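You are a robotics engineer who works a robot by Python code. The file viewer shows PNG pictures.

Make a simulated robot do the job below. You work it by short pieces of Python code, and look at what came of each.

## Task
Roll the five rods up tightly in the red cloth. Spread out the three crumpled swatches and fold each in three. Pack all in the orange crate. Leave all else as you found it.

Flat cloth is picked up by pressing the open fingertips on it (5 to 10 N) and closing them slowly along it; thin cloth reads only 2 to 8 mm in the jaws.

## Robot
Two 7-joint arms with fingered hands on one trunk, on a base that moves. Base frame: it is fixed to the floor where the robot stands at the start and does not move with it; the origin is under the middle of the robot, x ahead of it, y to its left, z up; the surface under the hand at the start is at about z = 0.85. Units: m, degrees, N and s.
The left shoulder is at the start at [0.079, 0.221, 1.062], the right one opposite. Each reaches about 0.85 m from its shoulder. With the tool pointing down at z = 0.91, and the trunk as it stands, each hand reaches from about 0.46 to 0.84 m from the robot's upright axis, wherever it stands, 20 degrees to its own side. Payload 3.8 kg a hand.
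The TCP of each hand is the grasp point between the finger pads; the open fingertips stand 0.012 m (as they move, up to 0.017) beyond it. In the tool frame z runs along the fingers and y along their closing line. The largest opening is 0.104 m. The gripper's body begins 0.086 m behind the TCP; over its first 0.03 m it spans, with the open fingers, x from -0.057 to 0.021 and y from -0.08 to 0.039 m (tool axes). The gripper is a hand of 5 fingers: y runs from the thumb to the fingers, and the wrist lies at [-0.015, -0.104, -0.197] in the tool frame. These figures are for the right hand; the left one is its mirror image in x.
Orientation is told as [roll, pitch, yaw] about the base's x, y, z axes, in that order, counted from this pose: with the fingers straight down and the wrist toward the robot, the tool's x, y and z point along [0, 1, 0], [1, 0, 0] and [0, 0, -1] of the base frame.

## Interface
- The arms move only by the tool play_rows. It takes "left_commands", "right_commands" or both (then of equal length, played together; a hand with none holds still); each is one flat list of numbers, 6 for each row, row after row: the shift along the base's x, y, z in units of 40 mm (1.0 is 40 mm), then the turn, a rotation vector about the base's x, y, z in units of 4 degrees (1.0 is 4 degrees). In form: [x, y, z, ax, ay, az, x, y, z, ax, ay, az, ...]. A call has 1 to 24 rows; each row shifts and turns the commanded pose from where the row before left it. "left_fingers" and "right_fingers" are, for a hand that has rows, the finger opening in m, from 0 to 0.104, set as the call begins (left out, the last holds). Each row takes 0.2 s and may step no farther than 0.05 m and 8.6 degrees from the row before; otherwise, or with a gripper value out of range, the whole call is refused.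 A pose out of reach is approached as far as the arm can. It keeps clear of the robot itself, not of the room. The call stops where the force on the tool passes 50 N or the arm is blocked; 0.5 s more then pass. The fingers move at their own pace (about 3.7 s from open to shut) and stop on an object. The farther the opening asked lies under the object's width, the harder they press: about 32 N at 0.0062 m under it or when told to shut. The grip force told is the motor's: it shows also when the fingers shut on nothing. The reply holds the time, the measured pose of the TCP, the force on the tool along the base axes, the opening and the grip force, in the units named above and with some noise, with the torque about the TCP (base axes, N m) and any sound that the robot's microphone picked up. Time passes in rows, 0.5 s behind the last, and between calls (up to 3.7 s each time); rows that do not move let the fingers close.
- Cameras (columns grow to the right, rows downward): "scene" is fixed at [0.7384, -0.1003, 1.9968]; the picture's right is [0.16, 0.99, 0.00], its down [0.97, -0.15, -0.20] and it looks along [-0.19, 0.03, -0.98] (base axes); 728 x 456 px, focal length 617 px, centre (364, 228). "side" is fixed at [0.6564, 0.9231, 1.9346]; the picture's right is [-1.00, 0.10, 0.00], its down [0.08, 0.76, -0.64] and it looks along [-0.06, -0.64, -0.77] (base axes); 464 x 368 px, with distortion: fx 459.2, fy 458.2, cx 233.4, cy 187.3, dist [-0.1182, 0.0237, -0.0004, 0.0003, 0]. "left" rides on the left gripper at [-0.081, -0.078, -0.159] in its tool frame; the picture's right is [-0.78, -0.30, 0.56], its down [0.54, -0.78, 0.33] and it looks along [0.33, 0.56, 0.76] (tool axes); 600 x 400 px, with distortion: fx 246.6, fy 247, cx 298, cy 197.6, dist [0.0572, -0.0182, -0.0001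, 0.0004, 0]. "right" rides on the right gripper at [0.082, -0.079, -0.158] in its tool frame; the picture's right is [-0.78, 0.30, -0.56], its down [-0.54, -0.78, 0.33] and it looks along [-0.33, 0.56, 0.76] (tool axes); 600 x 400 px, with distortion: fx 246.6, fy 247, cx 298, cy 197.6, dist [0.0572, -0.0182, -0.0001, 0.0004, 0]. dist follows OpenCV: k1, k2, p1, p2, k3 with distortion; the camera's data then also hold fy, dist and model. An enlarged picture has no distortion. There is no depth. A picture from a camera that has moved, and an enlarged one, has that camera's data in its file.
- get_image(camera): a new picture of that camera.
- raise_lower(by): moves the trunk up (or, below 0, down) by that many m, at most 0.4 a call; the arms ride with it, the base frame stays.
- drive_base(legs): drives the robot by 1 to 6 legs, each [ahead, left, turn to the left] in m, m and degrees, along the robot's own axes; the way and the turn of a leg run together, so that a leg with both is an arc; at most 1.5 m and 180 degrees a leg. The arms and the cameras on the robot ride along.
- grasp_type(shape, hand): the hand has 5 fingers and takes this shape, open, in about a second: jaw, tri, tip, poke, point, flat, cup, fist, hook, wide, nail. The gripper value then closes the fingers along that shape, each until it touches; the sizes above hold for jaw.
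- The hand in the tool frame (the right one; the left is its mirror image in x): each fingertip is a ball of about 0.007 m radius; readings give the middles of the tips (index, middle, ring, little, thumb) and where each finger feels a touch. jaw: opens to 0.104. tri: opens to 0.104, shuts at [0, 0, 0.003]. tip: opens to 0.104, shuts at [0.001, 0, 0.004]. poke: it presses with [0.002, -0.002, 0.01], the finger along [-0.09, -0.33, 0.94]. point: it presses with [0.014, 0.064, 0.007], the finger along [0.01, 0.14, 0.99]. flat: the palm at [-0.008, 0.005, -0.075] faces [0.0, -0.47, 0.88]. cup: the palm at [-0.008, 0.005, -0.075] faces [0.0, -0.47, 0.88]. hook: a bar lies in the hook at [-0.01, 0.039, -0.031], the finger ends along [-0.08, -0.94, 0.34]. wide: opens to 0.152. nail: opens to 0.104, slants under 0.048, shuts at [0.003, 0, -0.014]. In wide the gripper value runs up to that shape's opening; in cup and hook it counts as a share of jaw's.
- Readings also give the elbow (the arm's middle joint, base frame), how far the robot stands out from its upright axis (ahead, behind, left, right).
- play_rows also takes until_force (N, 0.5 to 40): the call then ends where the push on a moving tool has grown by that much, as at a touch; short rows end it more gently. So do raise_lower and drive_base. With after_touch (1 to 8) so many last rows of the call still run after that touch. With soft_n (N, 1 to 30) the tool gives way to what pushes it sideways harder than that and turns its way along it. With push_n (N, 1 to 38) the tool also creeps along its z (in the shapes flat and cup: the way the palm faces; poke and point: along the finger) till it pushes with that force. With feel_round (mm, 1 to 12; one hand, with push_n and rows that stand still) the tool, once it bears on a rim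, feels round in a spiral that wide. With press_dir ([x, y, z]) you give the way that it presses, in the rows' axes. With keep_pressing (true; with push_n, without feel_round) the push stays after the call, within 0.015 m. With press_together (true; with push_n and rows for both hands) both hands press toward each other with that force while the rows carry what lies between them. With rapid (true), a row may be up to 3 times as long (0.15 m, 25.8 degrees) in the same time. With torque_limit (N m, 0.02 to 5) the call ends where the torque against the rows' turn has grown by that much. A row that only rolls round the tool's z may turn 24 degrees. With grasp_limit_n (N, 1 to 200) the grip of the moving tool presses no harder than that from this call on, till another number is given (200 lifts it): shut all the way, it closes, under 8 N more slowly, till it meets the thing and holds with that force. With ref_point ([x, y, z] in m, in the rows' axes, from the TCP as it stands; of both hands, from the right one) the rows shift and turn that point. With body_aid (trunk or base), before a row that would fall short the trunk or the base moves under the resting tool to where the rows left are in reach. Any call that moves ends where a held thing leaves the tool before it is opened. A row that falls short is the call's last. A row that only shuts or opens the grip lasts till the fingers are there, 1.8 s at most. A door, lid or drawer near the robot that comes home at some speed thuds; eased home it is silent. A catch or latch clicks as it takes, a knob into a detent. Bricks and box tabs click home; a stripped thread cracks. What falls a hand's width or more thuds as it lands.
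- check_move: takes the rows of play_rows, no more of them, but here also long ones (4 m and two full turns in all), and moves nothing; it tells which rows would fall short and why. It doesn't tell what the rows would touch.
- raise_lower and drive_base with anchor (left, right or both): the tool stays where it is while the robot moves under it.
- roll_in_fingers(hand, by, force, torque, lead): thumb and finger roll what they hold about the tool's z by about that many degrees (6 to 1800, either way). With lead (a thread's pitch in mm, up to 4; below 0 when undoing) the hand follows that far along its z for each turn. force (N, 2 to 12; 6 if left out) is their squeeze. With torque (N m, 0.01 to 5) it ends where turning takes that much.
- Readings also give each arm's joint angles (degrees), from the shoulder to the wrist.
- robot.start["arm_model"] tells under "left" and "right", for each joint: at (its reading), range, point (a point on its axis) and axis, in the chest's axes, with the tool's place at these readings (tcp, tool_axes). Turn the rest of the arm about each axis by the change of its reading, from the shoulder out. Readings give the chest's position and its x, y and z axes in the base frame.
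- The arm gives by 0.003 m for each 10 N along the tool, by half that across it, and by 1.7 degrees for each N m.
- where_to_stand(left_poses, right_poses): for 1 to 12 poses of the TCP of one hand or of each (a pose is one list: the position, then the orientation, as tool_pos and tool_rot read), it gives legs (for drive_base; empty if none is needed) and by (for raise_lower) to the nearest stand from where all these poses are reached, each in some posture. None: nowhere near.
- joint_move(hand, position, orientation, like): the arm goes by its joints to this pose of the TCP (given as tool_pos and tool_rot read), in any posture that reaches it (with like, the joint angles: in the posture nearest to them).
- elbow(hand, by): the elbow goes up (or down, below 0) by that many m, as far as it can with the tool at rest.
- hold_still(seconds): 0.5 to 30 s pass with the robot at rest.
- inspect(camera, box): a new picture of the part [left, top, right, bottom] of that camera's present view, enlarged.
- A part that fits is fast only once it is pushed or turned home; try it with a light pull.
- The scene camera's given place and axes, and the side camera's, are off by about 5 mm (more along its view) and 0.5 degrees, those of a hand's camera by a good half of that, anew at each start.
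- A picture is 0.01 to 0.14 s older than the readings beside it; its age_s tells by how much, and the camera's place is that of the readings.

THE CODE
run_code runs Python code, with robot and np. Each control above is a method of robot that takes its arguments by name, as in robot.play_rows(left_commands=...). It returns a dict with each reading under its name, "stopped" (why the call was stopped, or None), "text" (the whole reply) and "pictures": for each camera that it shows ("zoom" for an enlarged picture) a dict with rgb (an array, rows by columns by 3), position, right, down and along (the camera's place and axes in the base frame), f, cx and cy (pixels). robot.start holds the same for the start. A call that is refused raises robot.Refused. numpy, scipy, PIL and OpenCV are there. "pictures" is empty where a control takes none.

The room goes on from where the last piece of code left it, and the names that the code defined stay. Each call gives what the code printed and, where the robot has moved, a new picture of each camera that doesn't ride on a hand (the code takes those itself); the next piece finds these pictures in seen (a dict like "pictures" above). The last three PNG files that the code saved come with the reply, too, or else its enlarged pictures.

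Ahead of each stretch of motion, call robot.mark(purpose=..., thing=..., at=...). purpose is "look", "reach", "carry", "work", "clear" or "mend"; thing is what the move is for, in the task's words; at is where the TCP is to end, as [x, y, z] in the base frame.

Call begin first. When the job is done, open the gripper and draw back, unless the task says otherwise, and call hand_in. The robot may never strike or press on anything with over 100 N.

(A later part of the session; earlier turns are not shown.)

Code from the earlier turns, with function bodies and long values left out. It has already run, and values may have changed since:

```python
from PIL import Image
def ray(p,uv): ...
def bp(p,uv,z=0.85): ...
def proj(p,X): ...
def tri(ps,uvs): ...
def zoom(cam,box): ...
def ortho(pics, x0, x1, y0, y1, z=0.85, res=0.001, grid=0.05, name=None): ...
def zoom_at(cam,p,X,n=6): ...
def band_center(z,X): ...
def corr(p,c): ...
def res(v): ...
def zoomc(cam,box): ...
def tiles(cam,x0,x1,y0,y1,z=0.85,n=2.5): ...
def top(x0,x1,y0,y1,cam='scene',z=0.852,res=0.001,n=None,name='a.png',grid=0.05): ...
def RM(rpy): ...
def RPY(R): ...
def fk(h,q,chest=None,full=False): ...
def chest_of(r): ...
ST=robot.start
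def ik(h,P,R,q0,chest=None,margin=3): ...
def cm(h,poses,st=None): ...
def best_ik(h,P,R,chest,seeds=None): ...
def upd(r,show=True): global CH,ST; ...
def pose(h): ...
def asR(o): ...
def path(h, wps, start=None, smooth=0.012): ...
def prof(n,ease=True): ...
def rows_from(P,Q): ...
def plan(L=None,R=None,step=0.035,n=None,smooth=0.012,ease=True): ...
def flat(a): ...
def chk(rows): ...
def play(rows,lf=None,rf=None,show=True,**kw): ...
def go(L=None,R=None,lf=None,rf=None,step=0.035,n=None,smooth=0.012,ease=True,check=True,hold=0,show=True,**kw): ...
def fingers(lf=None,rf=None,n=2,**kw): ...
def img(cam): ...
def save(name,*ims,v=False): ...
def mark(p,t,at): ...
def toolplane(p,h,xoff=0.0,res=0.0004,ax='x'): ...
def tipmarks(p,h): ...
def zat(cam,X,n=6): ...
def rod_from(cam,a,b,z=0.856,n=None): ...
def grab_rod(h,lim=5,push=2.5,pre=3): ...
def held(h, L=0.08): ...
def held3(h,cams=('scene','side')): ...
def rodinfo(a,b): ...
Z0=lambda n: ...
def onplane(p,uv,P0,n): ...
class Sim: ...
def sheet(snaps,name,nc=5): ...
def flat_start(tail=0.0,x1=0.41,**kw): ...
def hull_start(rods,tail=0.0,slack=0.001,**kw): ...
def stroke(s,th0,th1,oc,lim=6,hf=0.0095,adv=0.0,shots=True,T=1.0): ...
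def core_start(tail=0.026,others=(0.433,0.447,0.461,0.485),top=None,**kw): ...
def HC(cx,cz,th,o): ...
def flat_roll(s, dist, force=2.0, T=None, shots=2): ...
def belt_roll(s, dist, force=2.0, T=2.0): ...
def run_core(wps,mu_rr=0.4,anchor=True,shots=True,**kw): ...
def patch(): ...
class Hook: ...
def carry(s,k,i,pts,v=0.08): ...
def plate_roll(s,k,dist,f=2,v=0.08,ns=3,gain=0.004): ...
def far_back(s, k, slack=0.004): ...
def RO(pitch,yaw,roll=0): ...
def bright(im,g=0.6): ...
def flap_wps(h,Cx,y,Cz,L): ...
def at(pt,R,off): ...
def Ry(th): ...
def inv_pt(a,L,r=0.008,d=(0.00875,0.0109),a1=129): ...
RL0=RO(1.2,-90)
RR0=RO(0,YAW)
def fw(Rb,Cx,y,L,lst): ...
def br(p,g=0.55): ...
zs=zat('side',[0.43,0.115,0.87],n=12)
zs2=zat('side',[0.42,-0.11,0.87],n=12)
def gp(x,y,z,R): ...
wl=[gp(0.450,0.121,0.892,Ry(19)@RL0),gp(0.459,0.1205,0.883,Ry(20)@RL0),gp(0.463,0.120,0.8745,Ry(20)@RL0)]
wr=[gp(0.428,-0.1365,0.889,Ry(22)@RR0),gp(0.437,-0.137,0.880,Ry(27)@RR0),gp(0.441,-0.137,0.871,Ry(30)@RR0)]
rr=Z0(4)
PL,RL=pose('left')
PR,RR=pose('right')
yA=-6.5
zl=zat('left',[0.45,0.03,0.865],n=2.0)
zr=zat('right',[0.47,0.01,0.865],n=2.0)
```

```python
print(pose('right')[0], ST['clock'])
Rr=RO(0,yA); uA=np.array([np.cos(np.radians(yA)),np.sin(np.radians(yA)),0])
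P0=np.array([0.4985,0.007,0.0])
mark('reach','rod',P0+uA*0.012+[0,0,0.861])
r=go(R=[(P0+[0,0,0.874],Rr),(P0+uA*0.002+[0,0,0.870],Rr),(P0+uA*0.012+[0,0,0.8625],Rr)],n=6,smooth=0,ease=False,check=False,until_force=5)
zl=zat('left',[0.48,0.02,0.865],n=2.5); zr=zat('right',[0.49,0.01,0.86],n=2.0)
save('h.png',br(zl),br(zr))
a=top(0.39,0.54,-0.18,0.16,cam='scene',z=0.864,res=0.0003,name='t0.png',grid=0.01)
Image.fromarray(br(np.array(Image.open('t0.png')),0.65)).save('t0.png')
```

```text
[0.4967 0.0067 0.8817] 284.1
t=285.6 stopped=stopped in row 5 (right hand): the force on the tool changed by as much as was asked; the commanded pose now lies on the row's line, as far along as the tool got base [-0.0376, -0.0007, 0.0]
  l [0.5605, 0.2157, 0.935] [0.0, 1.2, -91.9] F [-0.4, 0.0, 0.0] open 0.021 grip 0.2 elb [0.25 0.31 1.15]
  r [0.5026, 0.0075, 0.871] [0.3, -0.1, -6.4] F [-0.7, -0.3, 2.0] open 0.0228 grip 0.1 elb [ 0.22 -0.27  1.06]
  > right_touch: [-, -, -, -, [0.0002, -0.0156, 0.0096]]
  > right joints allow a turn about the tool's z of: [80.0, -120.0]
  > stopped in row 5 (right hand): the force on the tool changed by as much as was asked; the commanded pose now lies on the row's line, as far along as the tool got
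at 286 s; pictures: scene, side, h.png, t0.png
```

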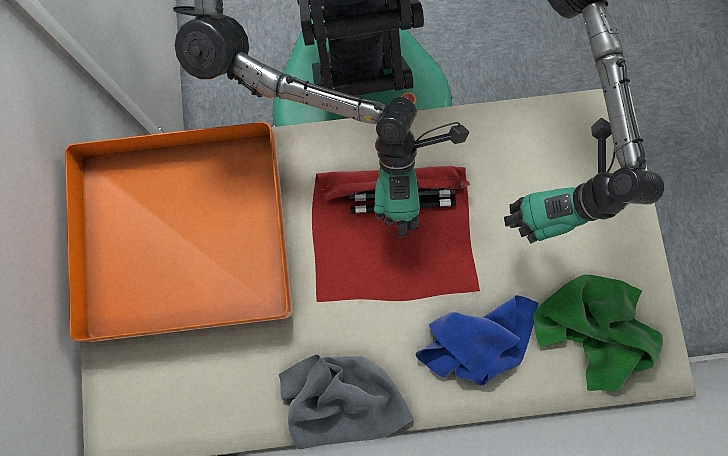

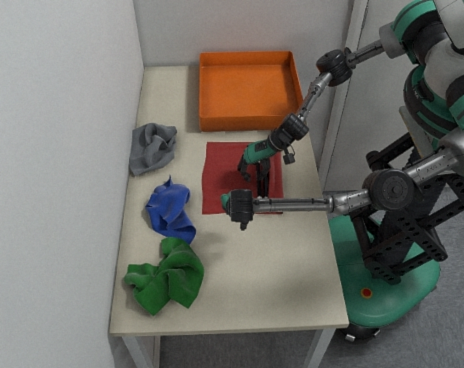

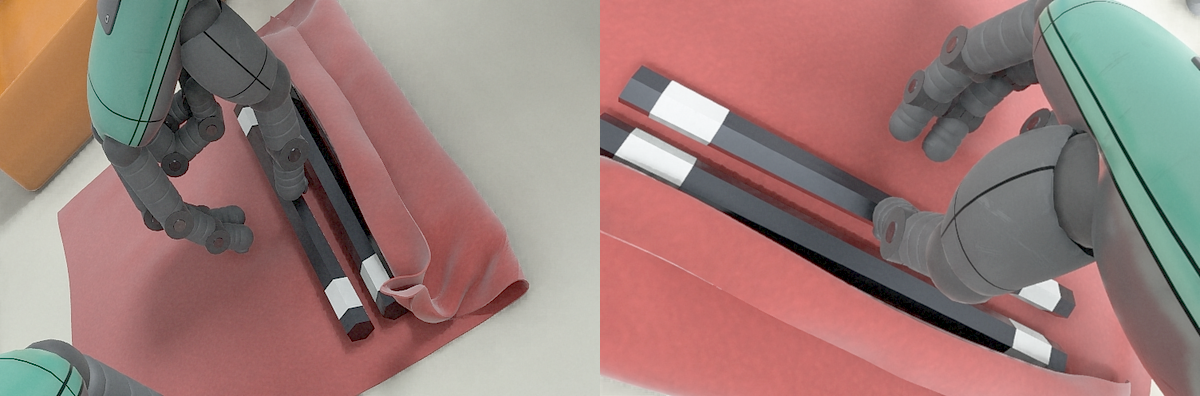

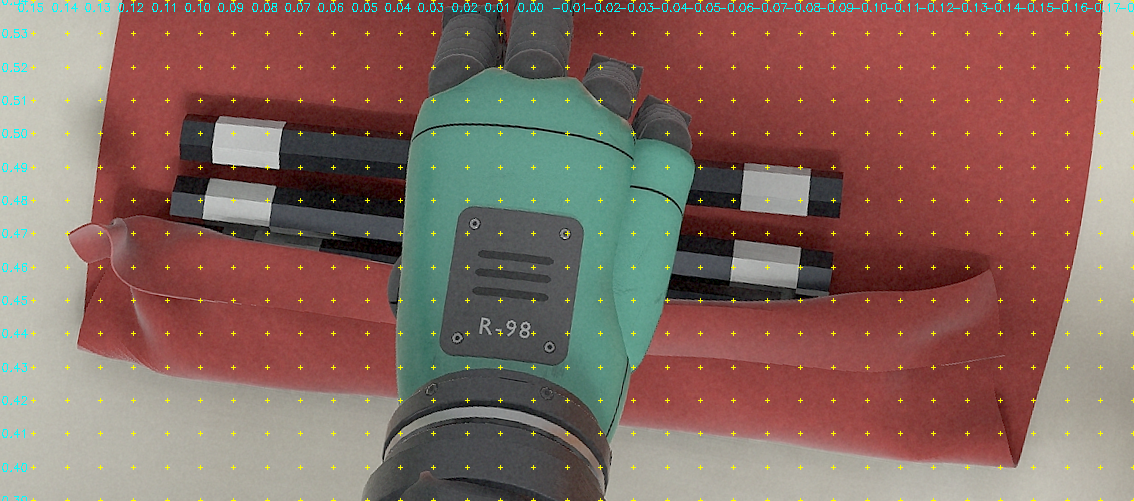

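```python
mark('work','rod',[0.526,0.005,0.875])
rr=Z0(7); rr[:,:3]=uA*0.0036/0.04; rr[:,2]=np.array([1.3,1.1,0.9,0.6,0.3,0.0,0.0])*0.001/0.04
r=play({'right':rr},push_n=2.0)
a=top(0.39,0.56,-0.18,0.16,cam='scene',z=0.864,res=0.0003,name='t0.png',grid=0.01)
Image.fromarray(br(np.array(Image.open('t0.png')),0.65)).save('t0.png')
save('h.png',br(zat('left',[0.49,0.02,0.865],n=2.5)),br(zat('right',[0.50,0.01,0.86],n=2.0)))
```

```text
t=287.6 stopped=None base [-0.0377, -0.0007, 0.0]
  l [0.5604, 0.2157, 0.9351] [0.1, 1.2, -91.9] F [-0.2, -0.2, -0.1] open 0.021 grip 0.1 elb [0.25 0.31 1.15]
  r [0.5273, 0.0048, 0.8732] [0.3, -0.1, -6.4] F [-0.7, -0.6, 2.0] open 0.0208 grip 0.0 elb [ 0.22 -0.26  1.07]
  > right_touch: [-, -, -, -, [-0.0032, -0.0194, 0.0119]]
  > right joints allow a turn about the tool's z of: [70.0, -110.0]
at 288 s; pictures: scene, side, t0.png, h.png
```

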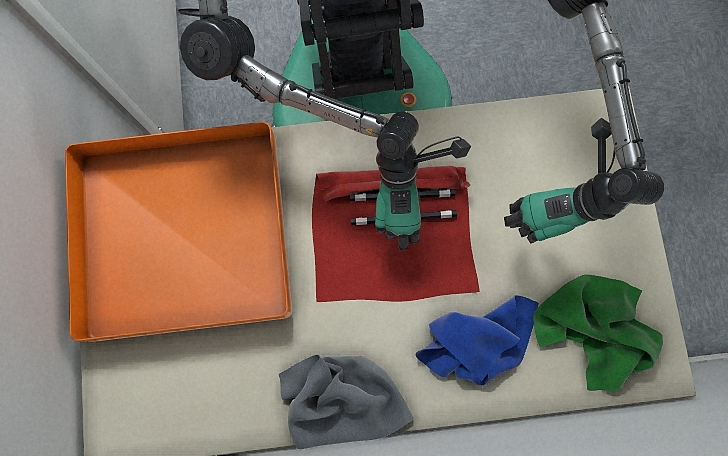

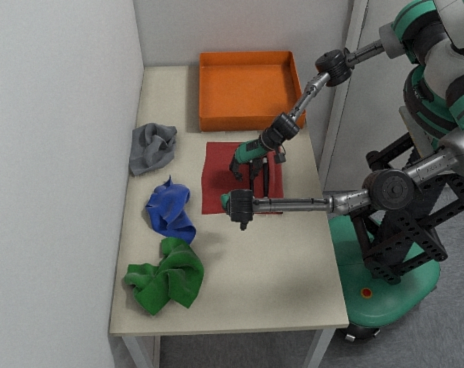

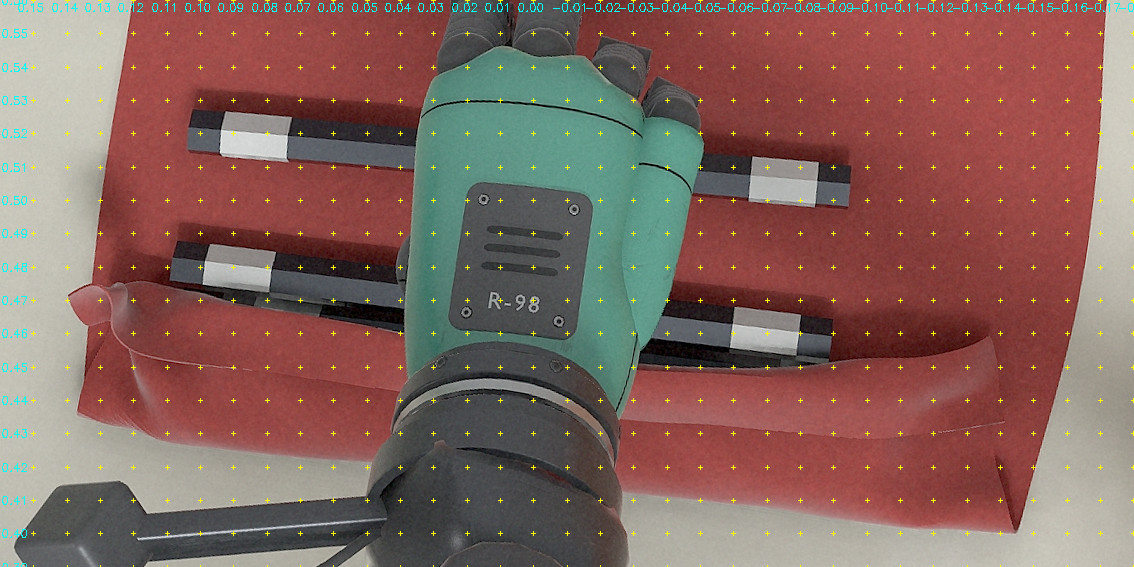

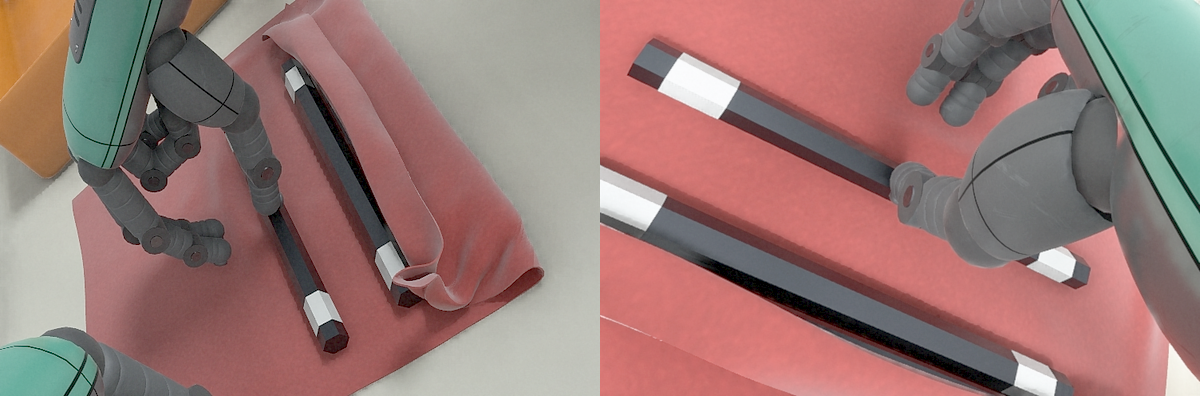

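```python
P=pose('right')[0]; R5=RO(0,-4.9)
mark('reach','rod',[0.5125,0.004,0.861])
r=go(R=[(P+[-0.001,0,0.004],None),([0.5125,0.004,0.876],R5),([0.5125,0.004,0.8625],R5)],n=6,smooth=0.003,check=False,show=False)
grab_rod('right',lim=5,push=3,pre=3)
mark('carry','rod',[0.4335,-0.002,0.874])
P=pose('right')[0]
r=go(R=[(P+[0,0,0.032],None)],n=4,check=False)
a=top(0.39,0.56,-0.18,0.16,cam='scene',z=0.888,res=0.0003,name='t0.png',grid=0.01)
Image.fromarray(br(np.array(Image.open('t0.png')),0.65)).save('t0.png')
save('h.png',br(zat('left',[0.49,0.02,0.875],n=2.0)),br(zat('right',[0.50,0.01,0.875],n=1.5)))
```

```text
t=292.8 stopped=None base [-0.0377, -0.0008, 0.0]
  l [0.5606, 0.216, 0.9354] [0.0, 1.2, -91.9] F [-0.2, -0.1, -0.1] open 0.021 grip 0.0 elb [0.25 0.31 1.15]
  r [0.5122, 0.0037, 0.8607] [-0.2, -0.1, -5.4] F [-0.3, -0.8, 3.4] open 0.0075 grip 4.9 elb [ 0.22 -0.27  1.06]
  > left_mean force: [-0.32, -0.03, -0.03]
  > right_mean force: [-0.38, -0.73, 3.14]
  > right_touch: [[0.0077, 0.0046, 0.0034], [-0.0081, 0.0053, 0.0044], -, -, [0.0, -0.009, 0.0039]]
  > right joints allow a turn about the tool's z of: [70.0, -110.0]
[[0.0078, 0.0094, 0.0049], [-0.0083, 0.0103, 0.0035], [-0.0255, -0.0068, -0.0634], [-0.0368, -0.0064, -0.0689], [0.0003, -0.0139, 0.0028]]
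t=293.9 stopped=None base [-0.0377, -0.0007, 0.0]
  l [0.5607, 0.2159, 0.935] [0.0, 1.2, -91.9] F [-0.1, -0.1, 0.0] open 0.021 grip 0.1 elb [0.25 0.31 1.15]
  r [0.513, 0.0036, 0.8919] [-0.3, 0.0, -5.0] F [0.0, -0.7, -0.8] open 0.0075 grip 5.1 elb [ 0.22 -0.27  1.07]
  > right_touch: [[0.0077, 0.0054, 0.0048], [-0.0081, 0.005, 0.0038], -, -, [0.0004, -0.0087, 0.0052]]
  > right joints allow a turn about the tool's z of: [80.0, -120.0]
at 294 s; pictures: scene, side, t0.png, h.png
```

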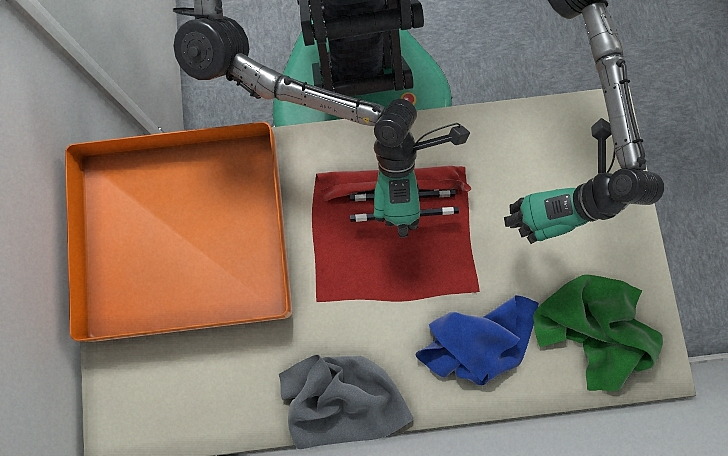

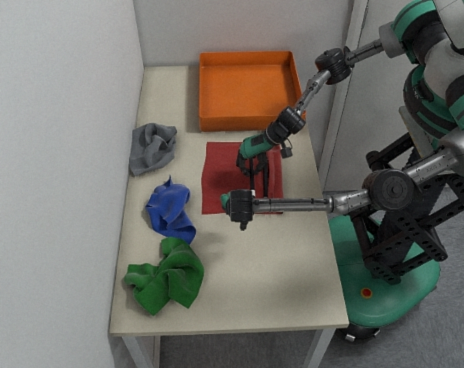

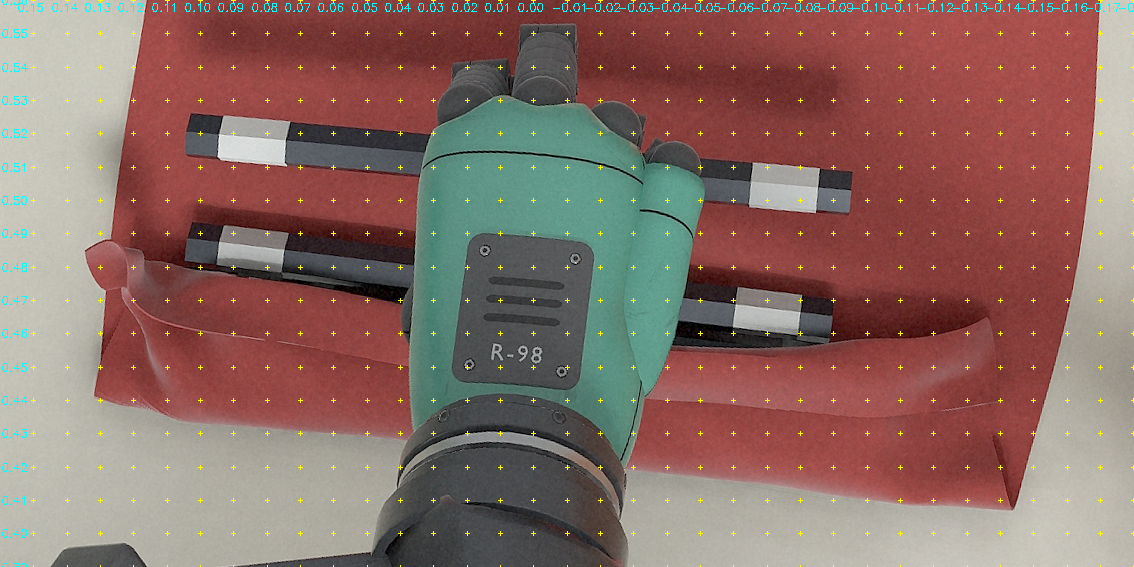

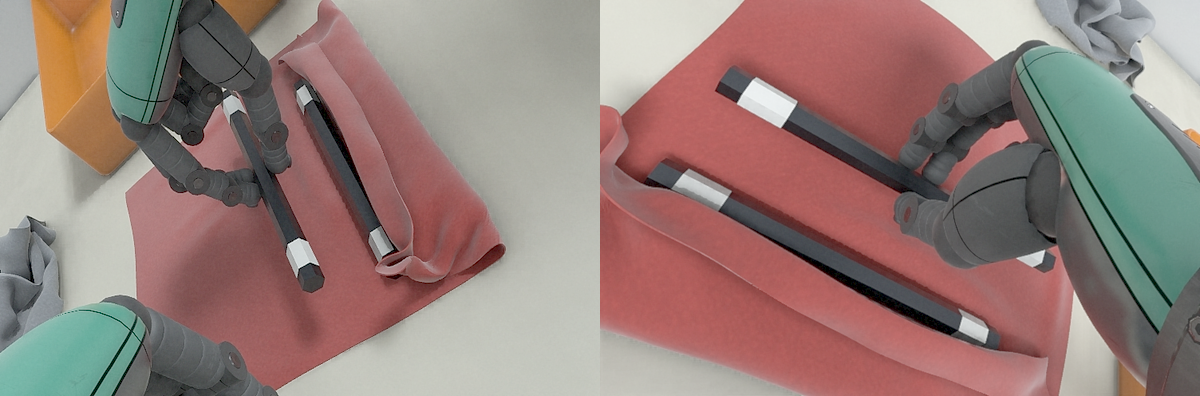

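```python
R6=RO(0,-6.3)
r=go(R=[([0.4365,-0.002,0.894],R6),([0.436,-0.002,0.881],R6)],step=0.016,smooth=0.005,check=False,show=False)
r=go(R=[([0.436,-0.002,0.8735],R6)],n=4,ease=False,until_force=2.0,check=False)
a=top(0.39,0.50,-0.18,0.16,cam='scene',z=0.872,res=0.0003,name='t0.png',grid=0.01)
Image.fromarray(br(np.array(Image.open('t0.png')),0.65)).save('t0.png')
save('h.png',br(zat('left',[0.44,0.04,0.87],n=2.5)),br(zat('right',[0.44,0.02,0.87],n=1.5)))
```

```text
t=297.3 stopped=stopped in row 4 (right hand): the force on the tool changed by as much as was asked; the commanded pose now lies on the row's line, as far along as the tool got base [-0.0377, -0.0008, 0.0]
  l [0.5605, 0.2158, 0.935] [0.0, 1.2, -91.9] F [-0.2, -0.1, 0.0] open 0.021 grip 0.1 elb [0.25 0.31 1.15]
  r [0.4362, -0.0012, 0.8754] [0.4, -0.3, -6.4] F [0.5, -0.8, 1.0] open 0.0075 grip 5.0 elb [ 0.19 -0.3   1.04]
  > right_touch: [[0.0077, 0.0046, 0.0047], [-0.0087, 0.0044, 0.0038], -, -, [-0.0002, -0.009, 0.0034]]
  > right joints allow a turn about the tool's z of: [50.0, -180.0]
  > stopped in row 4 (right hand): the force on the tool changed by as much as was asked; the commanded pose now lies on the row's line, as far along as the tool got
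at 297 s; pictures: scene, side, t0.png, h.png
```

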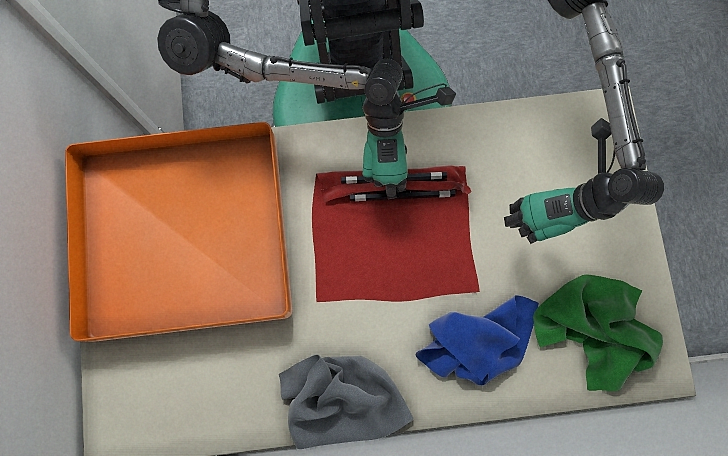

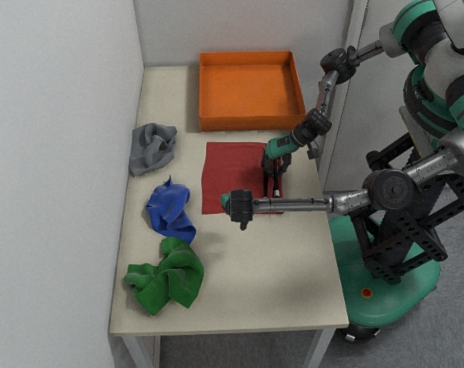

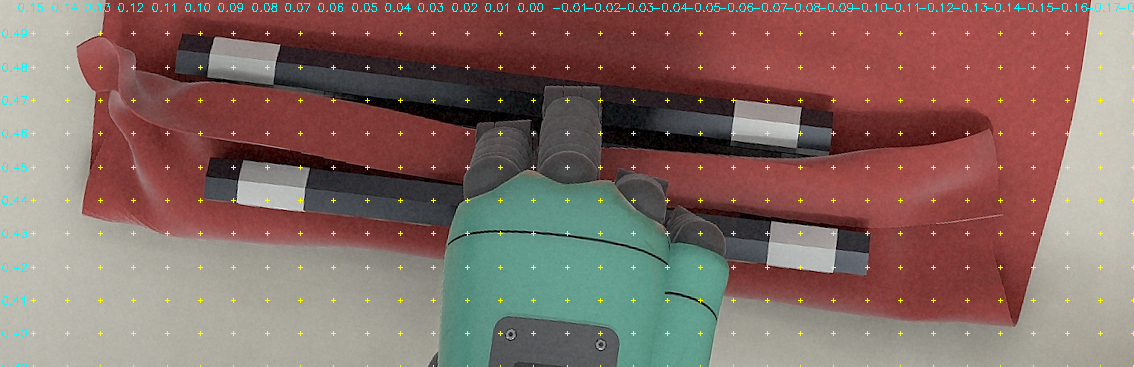

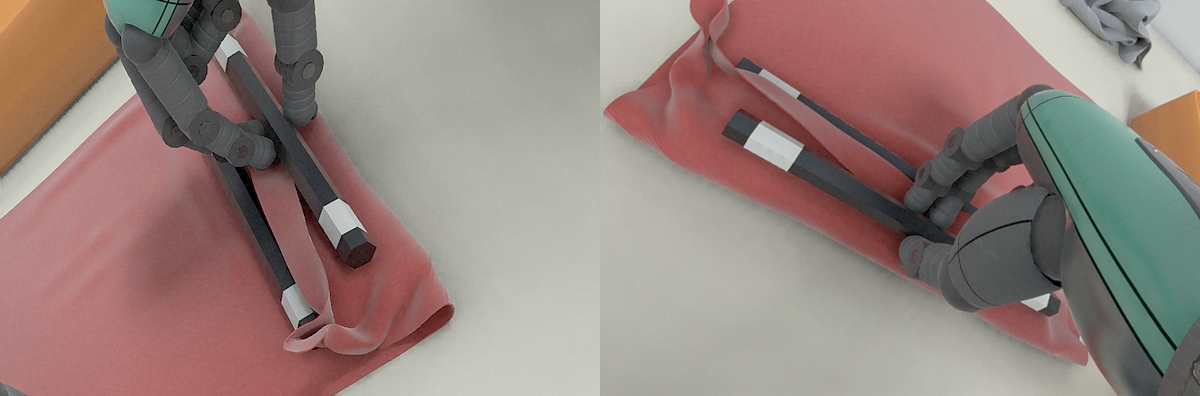

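```python
mark('clear','rod',[0.45,0.0,0.90])
rr=Z0(3); rr[1:,2]=0.001/0.04
play({'right':rr},rf=0.019,show=False)
P=pose('right')[0]
mark('reach','rod',[0.4875,0.007,0.876])
r=go(R=[(P+[0,0,0.024],None),([0.4875,0.007,0.899],R6),([0.4875,0.007,0.881],R6)],n=8,smooth=0.006,check=False)
a=top(0.39,0.50,-0.18,0.16,cam='scene',z=0.870,res=0.0003,name='t0.png',grid=0.01)
Image.fromarray(br(np.array(Image.open('t0.png')),0.65)).save('t0.png')
save('h.png',br(zat('left',[0.45,0.04,0.87],n=2.5)),br(zat('right',[0.46,0.02,0.87],n=1.5)))
```

```text
t=300.9 stopped=None base [-0.0377, -0.0008, 0.0]
  l [0.5606, 0.2159, 0.9351] [0.0, 1.2, -91.9] F [-0.1, -0.1, 0.1] open 0.021 grip 0.1 elb [0.25 0.31 1.15]
  r [0.4878, 0.0072, 0.8807] [-0.1, 0.2, -6.4] F [0.0, -0.4, -0.4] open 0.0195 grip 0.1 elb [ 0.21 -0.28  1.06]
  > right joints allow a turn about the tool's z of: [90.0, -130.0]
at 301 s; pictures: scene, side, t0.png, h.png
```

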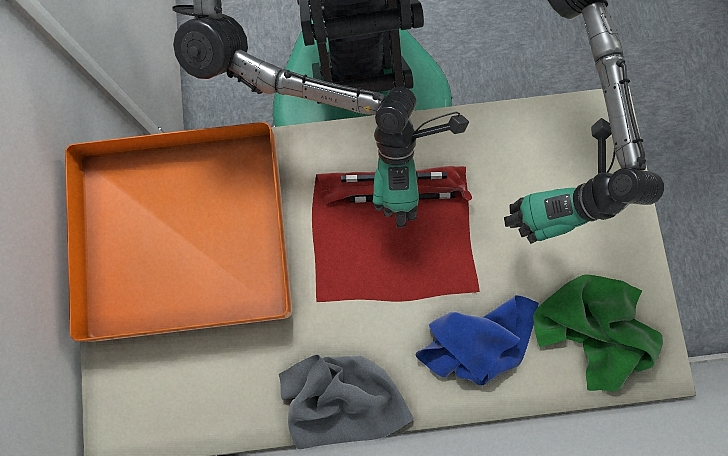

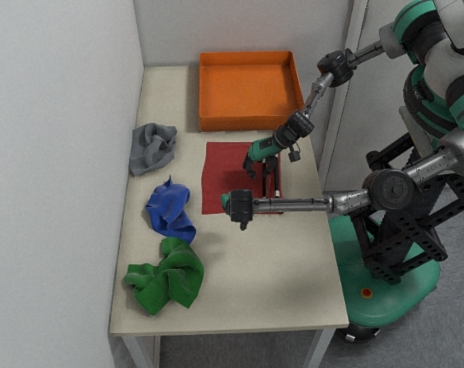

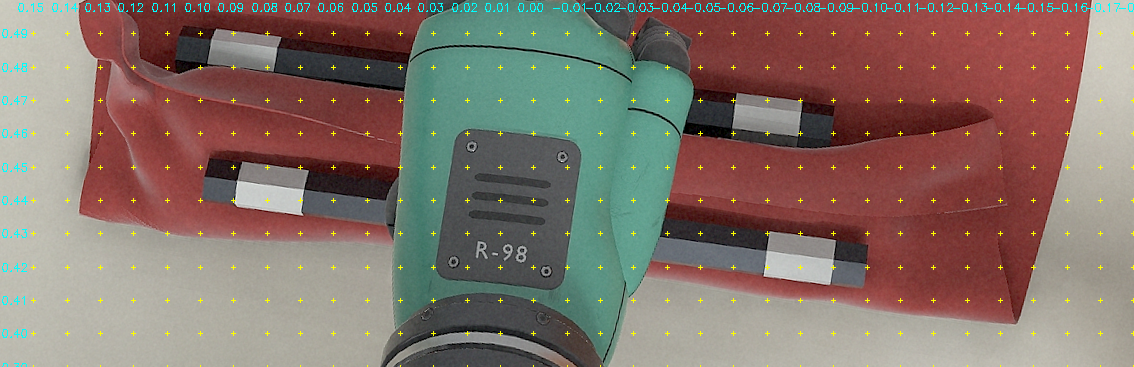

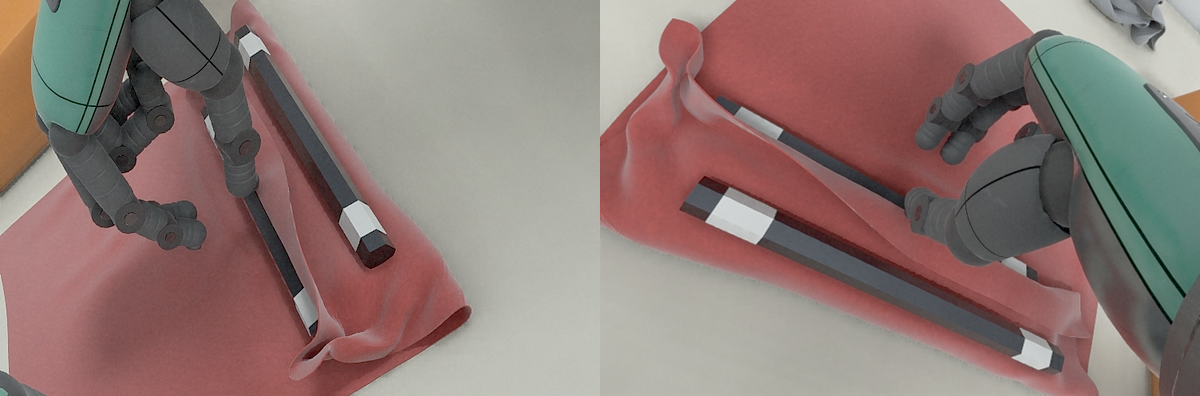

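```python
mark('work','rod',[0.512,0.004,0.874])
r=go(R=[([0.4915,0.007,0.8785],R6),([0.4880,0.007,0.8752],R6)],n=3,smooth=0,ease=False,check=False,show=False)
rr=Z0(9); rr[2:,:3]=uA*0.0034/0.04
r=play({'right':rr},push_n=1.8)
a=top(0.39,0.54,-0.18,0.16,cam='scene',z=0.864,res=0.0003,name='t0.png',grid=0.01)
Image.fromarray(br(np.array(Image.open('t0.png')),0.65)).save('t0.png')
save('h.png',br(zat('left',[0.47,0.04,0.87],n=2.5)),br(zat('right',[0.47,0.02,0.87],n=1.5)))
```

```text
t=304.2 stopped=None base [-0.0377, -0.0007, 0.0]
  l [0.5607, 0.2159, 0.9351] [0.0, 1.2, -91.9] F [-0.2, -0.1, 0.1] open 0.021 grip 0.0 elb [0.25 0.31 1.15]
  r [0.5109, 0.0037, 0.8724] [-0.2, 0.0, -6.1] F [0.0, -0.2, -0.2] open 0.0201 grip 0.1 elb [ 0.21 -0.27  1.06]
  > right joints allow a turn about the tool's z of: [70.0, -120.0]
at 304 s; pictures: scene, side, t0.png, h.png
```

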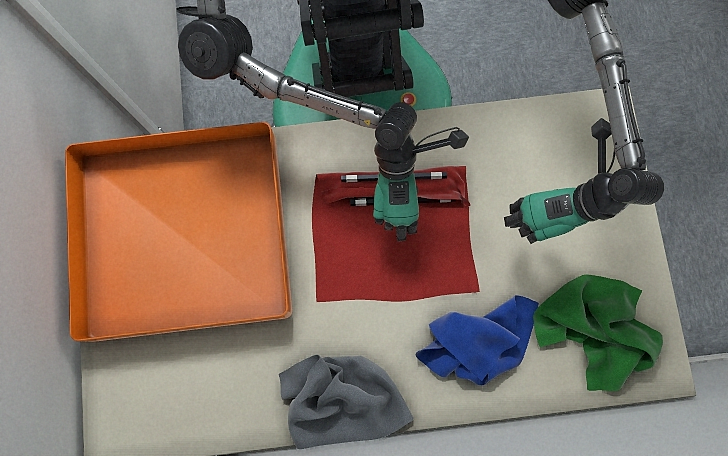

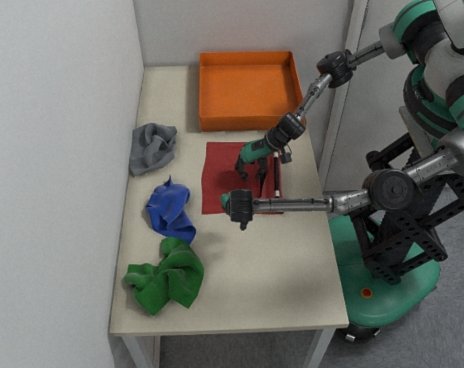

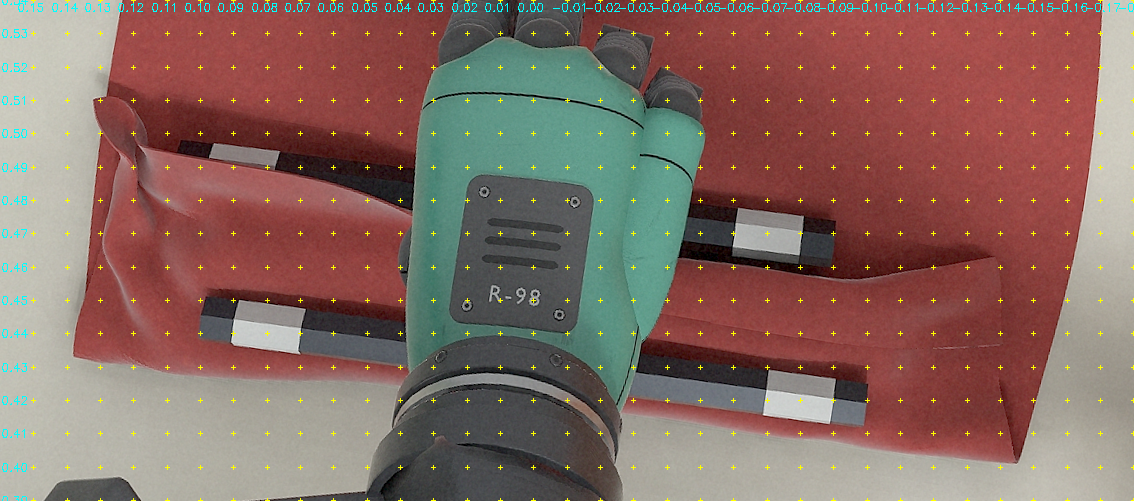

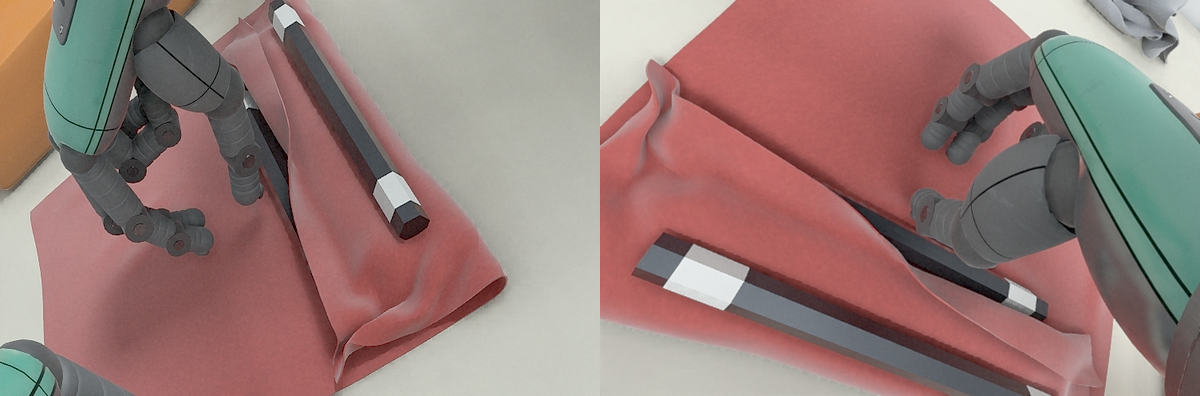

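```python
P=pose('right')[0]
mark('work','rod',[0.518,0.002,0.873])
r=go(R=[(P+[0,0,0.009],None),([0.4895,0.005,0.882],R6),([0.4895,0.005,0.8718],R6)],n=6,smooth=0.003,check=False,show=False)
rr=Z0(9); rr[1:,:3]=uA*0.0036/0.04; rr[1:5,2]=np.array([1.2,0.9,0.5,0.2])*0.001/0.04
r=play({'right':rr},push_n=1.8)
a=top(0.39,0.54,-0.18,0.16,cam='scene',z=0.864,res=0.0003,name='t0.png',grid=0.01)
Image.fromarray(br(np.array(Image.open('t0.png')),0.65)).save('t0.png')
save('h.png',br(zat('left',[0.47,0.04,0.87],n=2.5)),br(zat('right',[0.47,0.02,0.87],n=1.5)))
```

```text
t=307.9 stopped=None base [-0.0377, -0.0007, 0.0]
  l [0.5604, 0.2159, 0.9351] [0.0, 1.2, -91.9] F [0.1, -0.1, -0.1] open 0.021 grip 0.1 elb [0.25 0.31 1.15]
  r [0.5187, 0.0017, 0.8723] [-0.2, 0.0, -6.1] F [-0.3, 0.0, 1.5] open 0.0195 grip 0.0 elb [ 0.22 -0.26  1.06]
  > right_touch: [-, -, -, -, [-0.0027, -0.0169, 0.0113]]
  > right joints allow a turn about the tool's z of: [70.0, -110.0]
at 308 s; pictures: scene, side, t0.png, h.png
```

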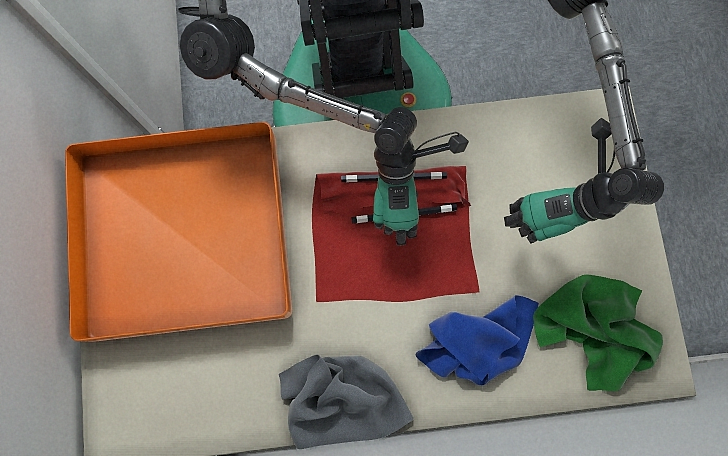

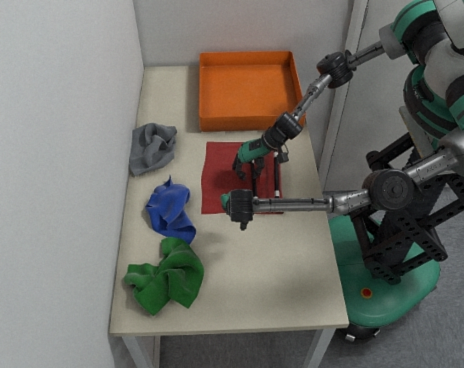

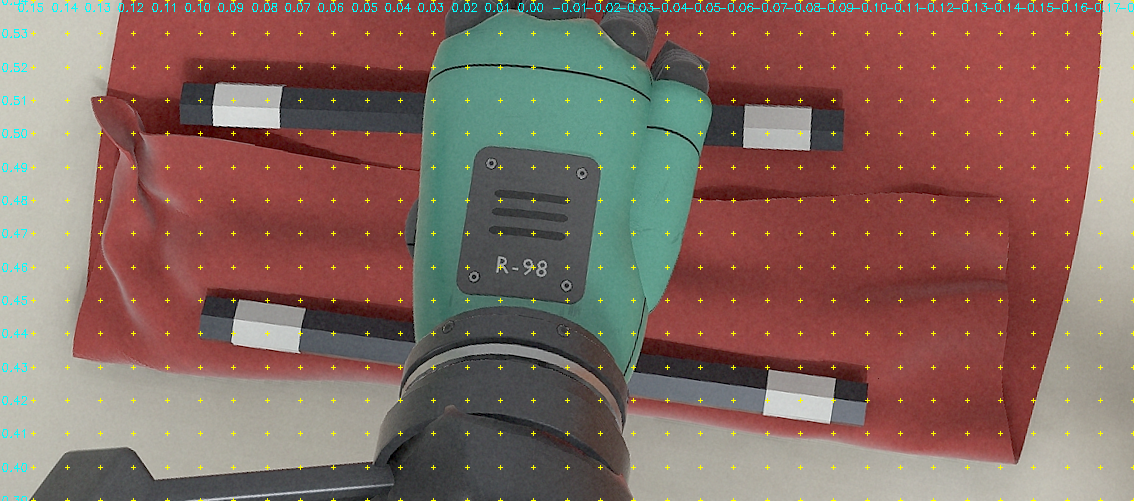

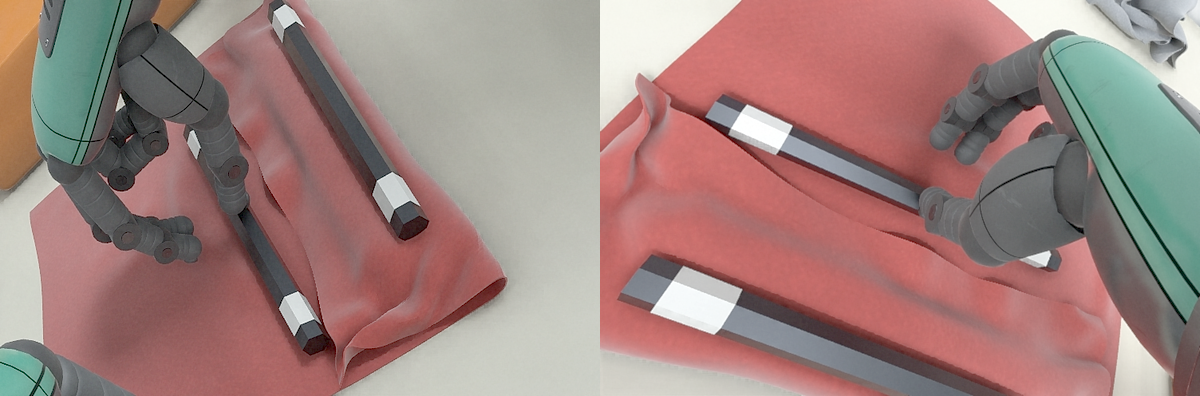

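```python
P=pose('right')[0]; R5=RO(0,-2.4)
mark('reach','rod',[0.5065,0.006,0.861])
r=go(R=[(P+[-0.001,0,0.004],None),([0.5060,0.006,0.876],R5),([0.5060,0.006,0.8625],R5)],n=6,smooth=0.003,check=False,show=False)
grab_rod('right',lim=5,push=3,pre=3)
R7=RO(28,-6.4); off=[0,-0.0025,0.0045]
mark('carry','rod',at([0.449,-0.002,0.879],R7,off)[0])
P=pose('right')[0]
if ST['right_opening']>0.004:
    r=go(R=[(P+[0,0,0.032],None),at([0.465,0.0,0.897],RO(22,-6),off),at([0.449,-0.002,0.892],R7,off)],step=0.018,smooth=0.008,check=False)
a=top(0.39,0.52,-0.18,0.16,cam='scene',z=0.892,res=0.0003,name='t0.png',grid=0.01)
Image.fromarray(br(np.array(Image.open('t0.png')),0.65)).save('t0.png')
save('h.png',br(zat('left',[0.45,0.04,0.875],n=2.0)),br(zat('right',[0.45,0.02,0.875],n=1.5)))
```

```text
t=312.8 stopped=None base [-0.0377, -0.0007, 0.0]
  l [0.5604, 0.2159, 0.9352] [0.0, 1.2, -91.9] F [-0.4, -0.2, 0.1] open 0.021 grip 0.0 elb [0.25 0.31 1.15]
  r [0.5059, 0.007, 0.8612] [0.2, -0.1, -2.8] F [0.2, -0.6, 2.9] open 0.0045 grip 5.0 elb [ 0.21 -0.27  1.05]
  > left_mean force: [-0.11, -0.18, 0.09]
  > right_mean force: [0.19, -0.47, 3.0]
  > right_touch: [[0.0094, 0.0052, 0.0054], [-0.0075, 0.0047, 0.0048], -, -, [0.0002, -0.0086, 0.0042]]
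  > right joints allow a turn about the tool's z of: [80.0, -110.0]
[[0.0089, 0.0099, 0.0043], [-0.0078, 0.0104, 0.0052], [-0.0248, -0.0054, -0.0642], [-0.0375, -0.0058, -0.0696], [-0.0008, -0.014, 0.0047]]
t=315.7 stopped=None base [-0.0377, -0.0008, 0.0]
  l [0.5606, 0.2159, 0.9351] [0.0, 1.2, -91.9] F [-0.1, 0.1, 0.0] open 0.021 grip 0.1 elb [0.25 0.31 1.15]
  r [0.4537, -0.0024, 0.8933] [0.4, 27.8, -5.8] F [1.6, 0.4, -1.2] open 0.0043 grip 5.1 elb [ 0.22 -0.25  1.07]
  > right_touch: [[0.0089, 0.0051, 0.0052], [-0.0079, 0.0061, 0.0055], -, -, [-0.0001, -0.0093, 0.0039]]
  > right joints allow a turn about the tool's z of: [60.0, -100.0]
at 316 s; pictures: scene, side, t0.png, h.png
```

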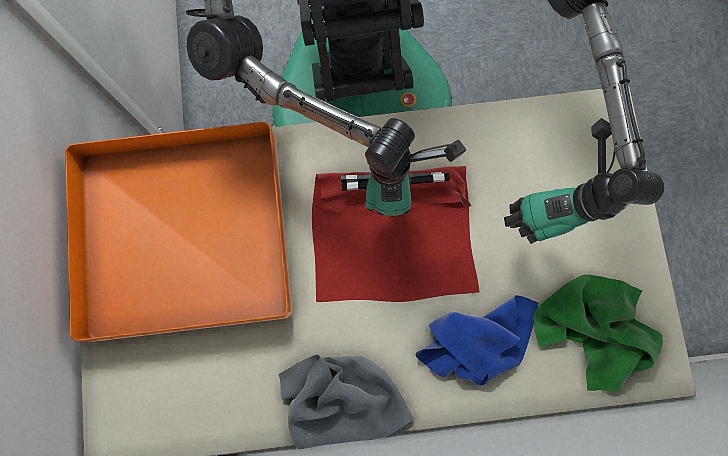

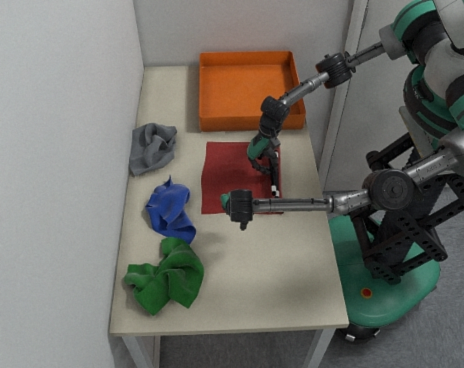

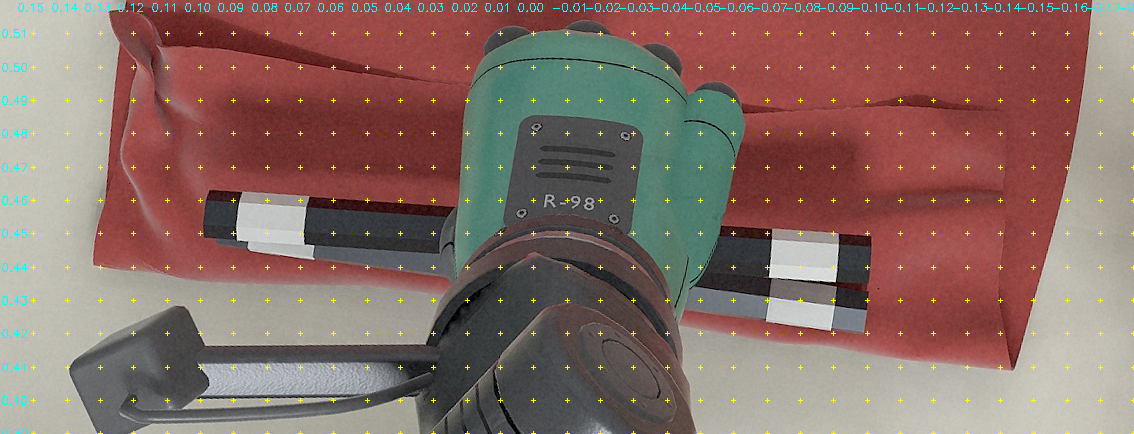

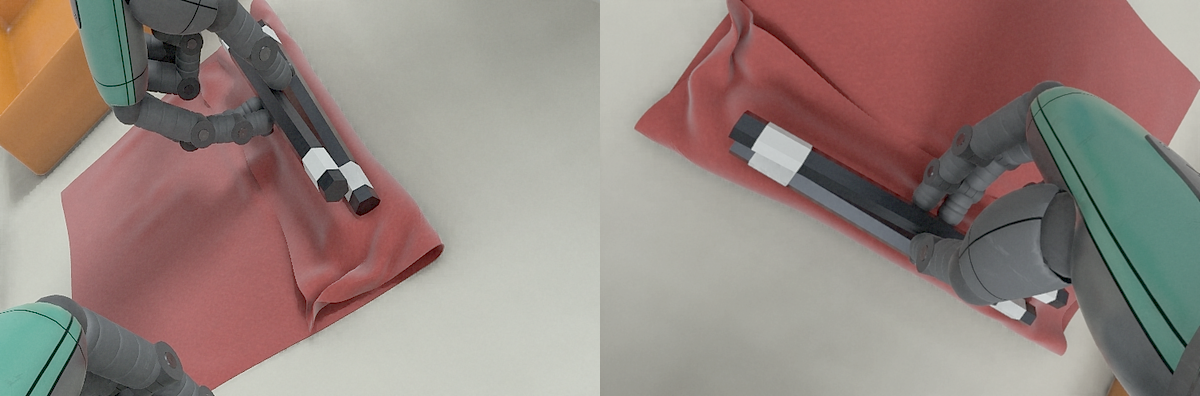

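```python
R7=RO(28,-8.3)
r=go(R=[at([0.4488,-0.002,0.884],R7,off)],n=2,check=False,show=False)
r=go(R=[at([0.4488,-0.002,0.8765],R7,off)],n=4,ease=False,until_force=1.8,check=False)
a=top(0.39,0.52,-0.18,0.16,cam='scene',z=0.876,res=0.0003,name='t0.png',grid=0.01)
Image.fromarray(br(np.array(Image.open('t0.png')),0.65)).save('t0.png')
save('h.png',br(zat('left',[0.45,0.04,0.875],n=3.0)),br(zat('right',[0.45,0.02,0.875],n=1.5)))
```

```text
t=317.7 stopped=None base [-0.0377, -0.0007, 0.0]
  l [0.5607, 0.2159, 0.935] [0.0, 1.2, -91.9] F [-0.1, 0.1, 0.0] open 0.021 grip 0.0 elb [0.25 0.31 1.15]
  r [0.4523, -0.0026, 0.8795] [-0.1, 27.9, -8.8] F [1.5, 0.3, -0.6] open 0.0043 grip 5.1 elb [ 0.22 -0.25  1.06]
  > right_touch: [[0.0094, 0.005, 0.0048], [-0.0082, 0.0062, 0.005], -, -, [0.0006, -0.009, 0.0045]]
  > right joints allow a turn about the tool's z of: [60.0, -100.0]
at 318 s; pictures: scene, side, t0.png, h.png
```

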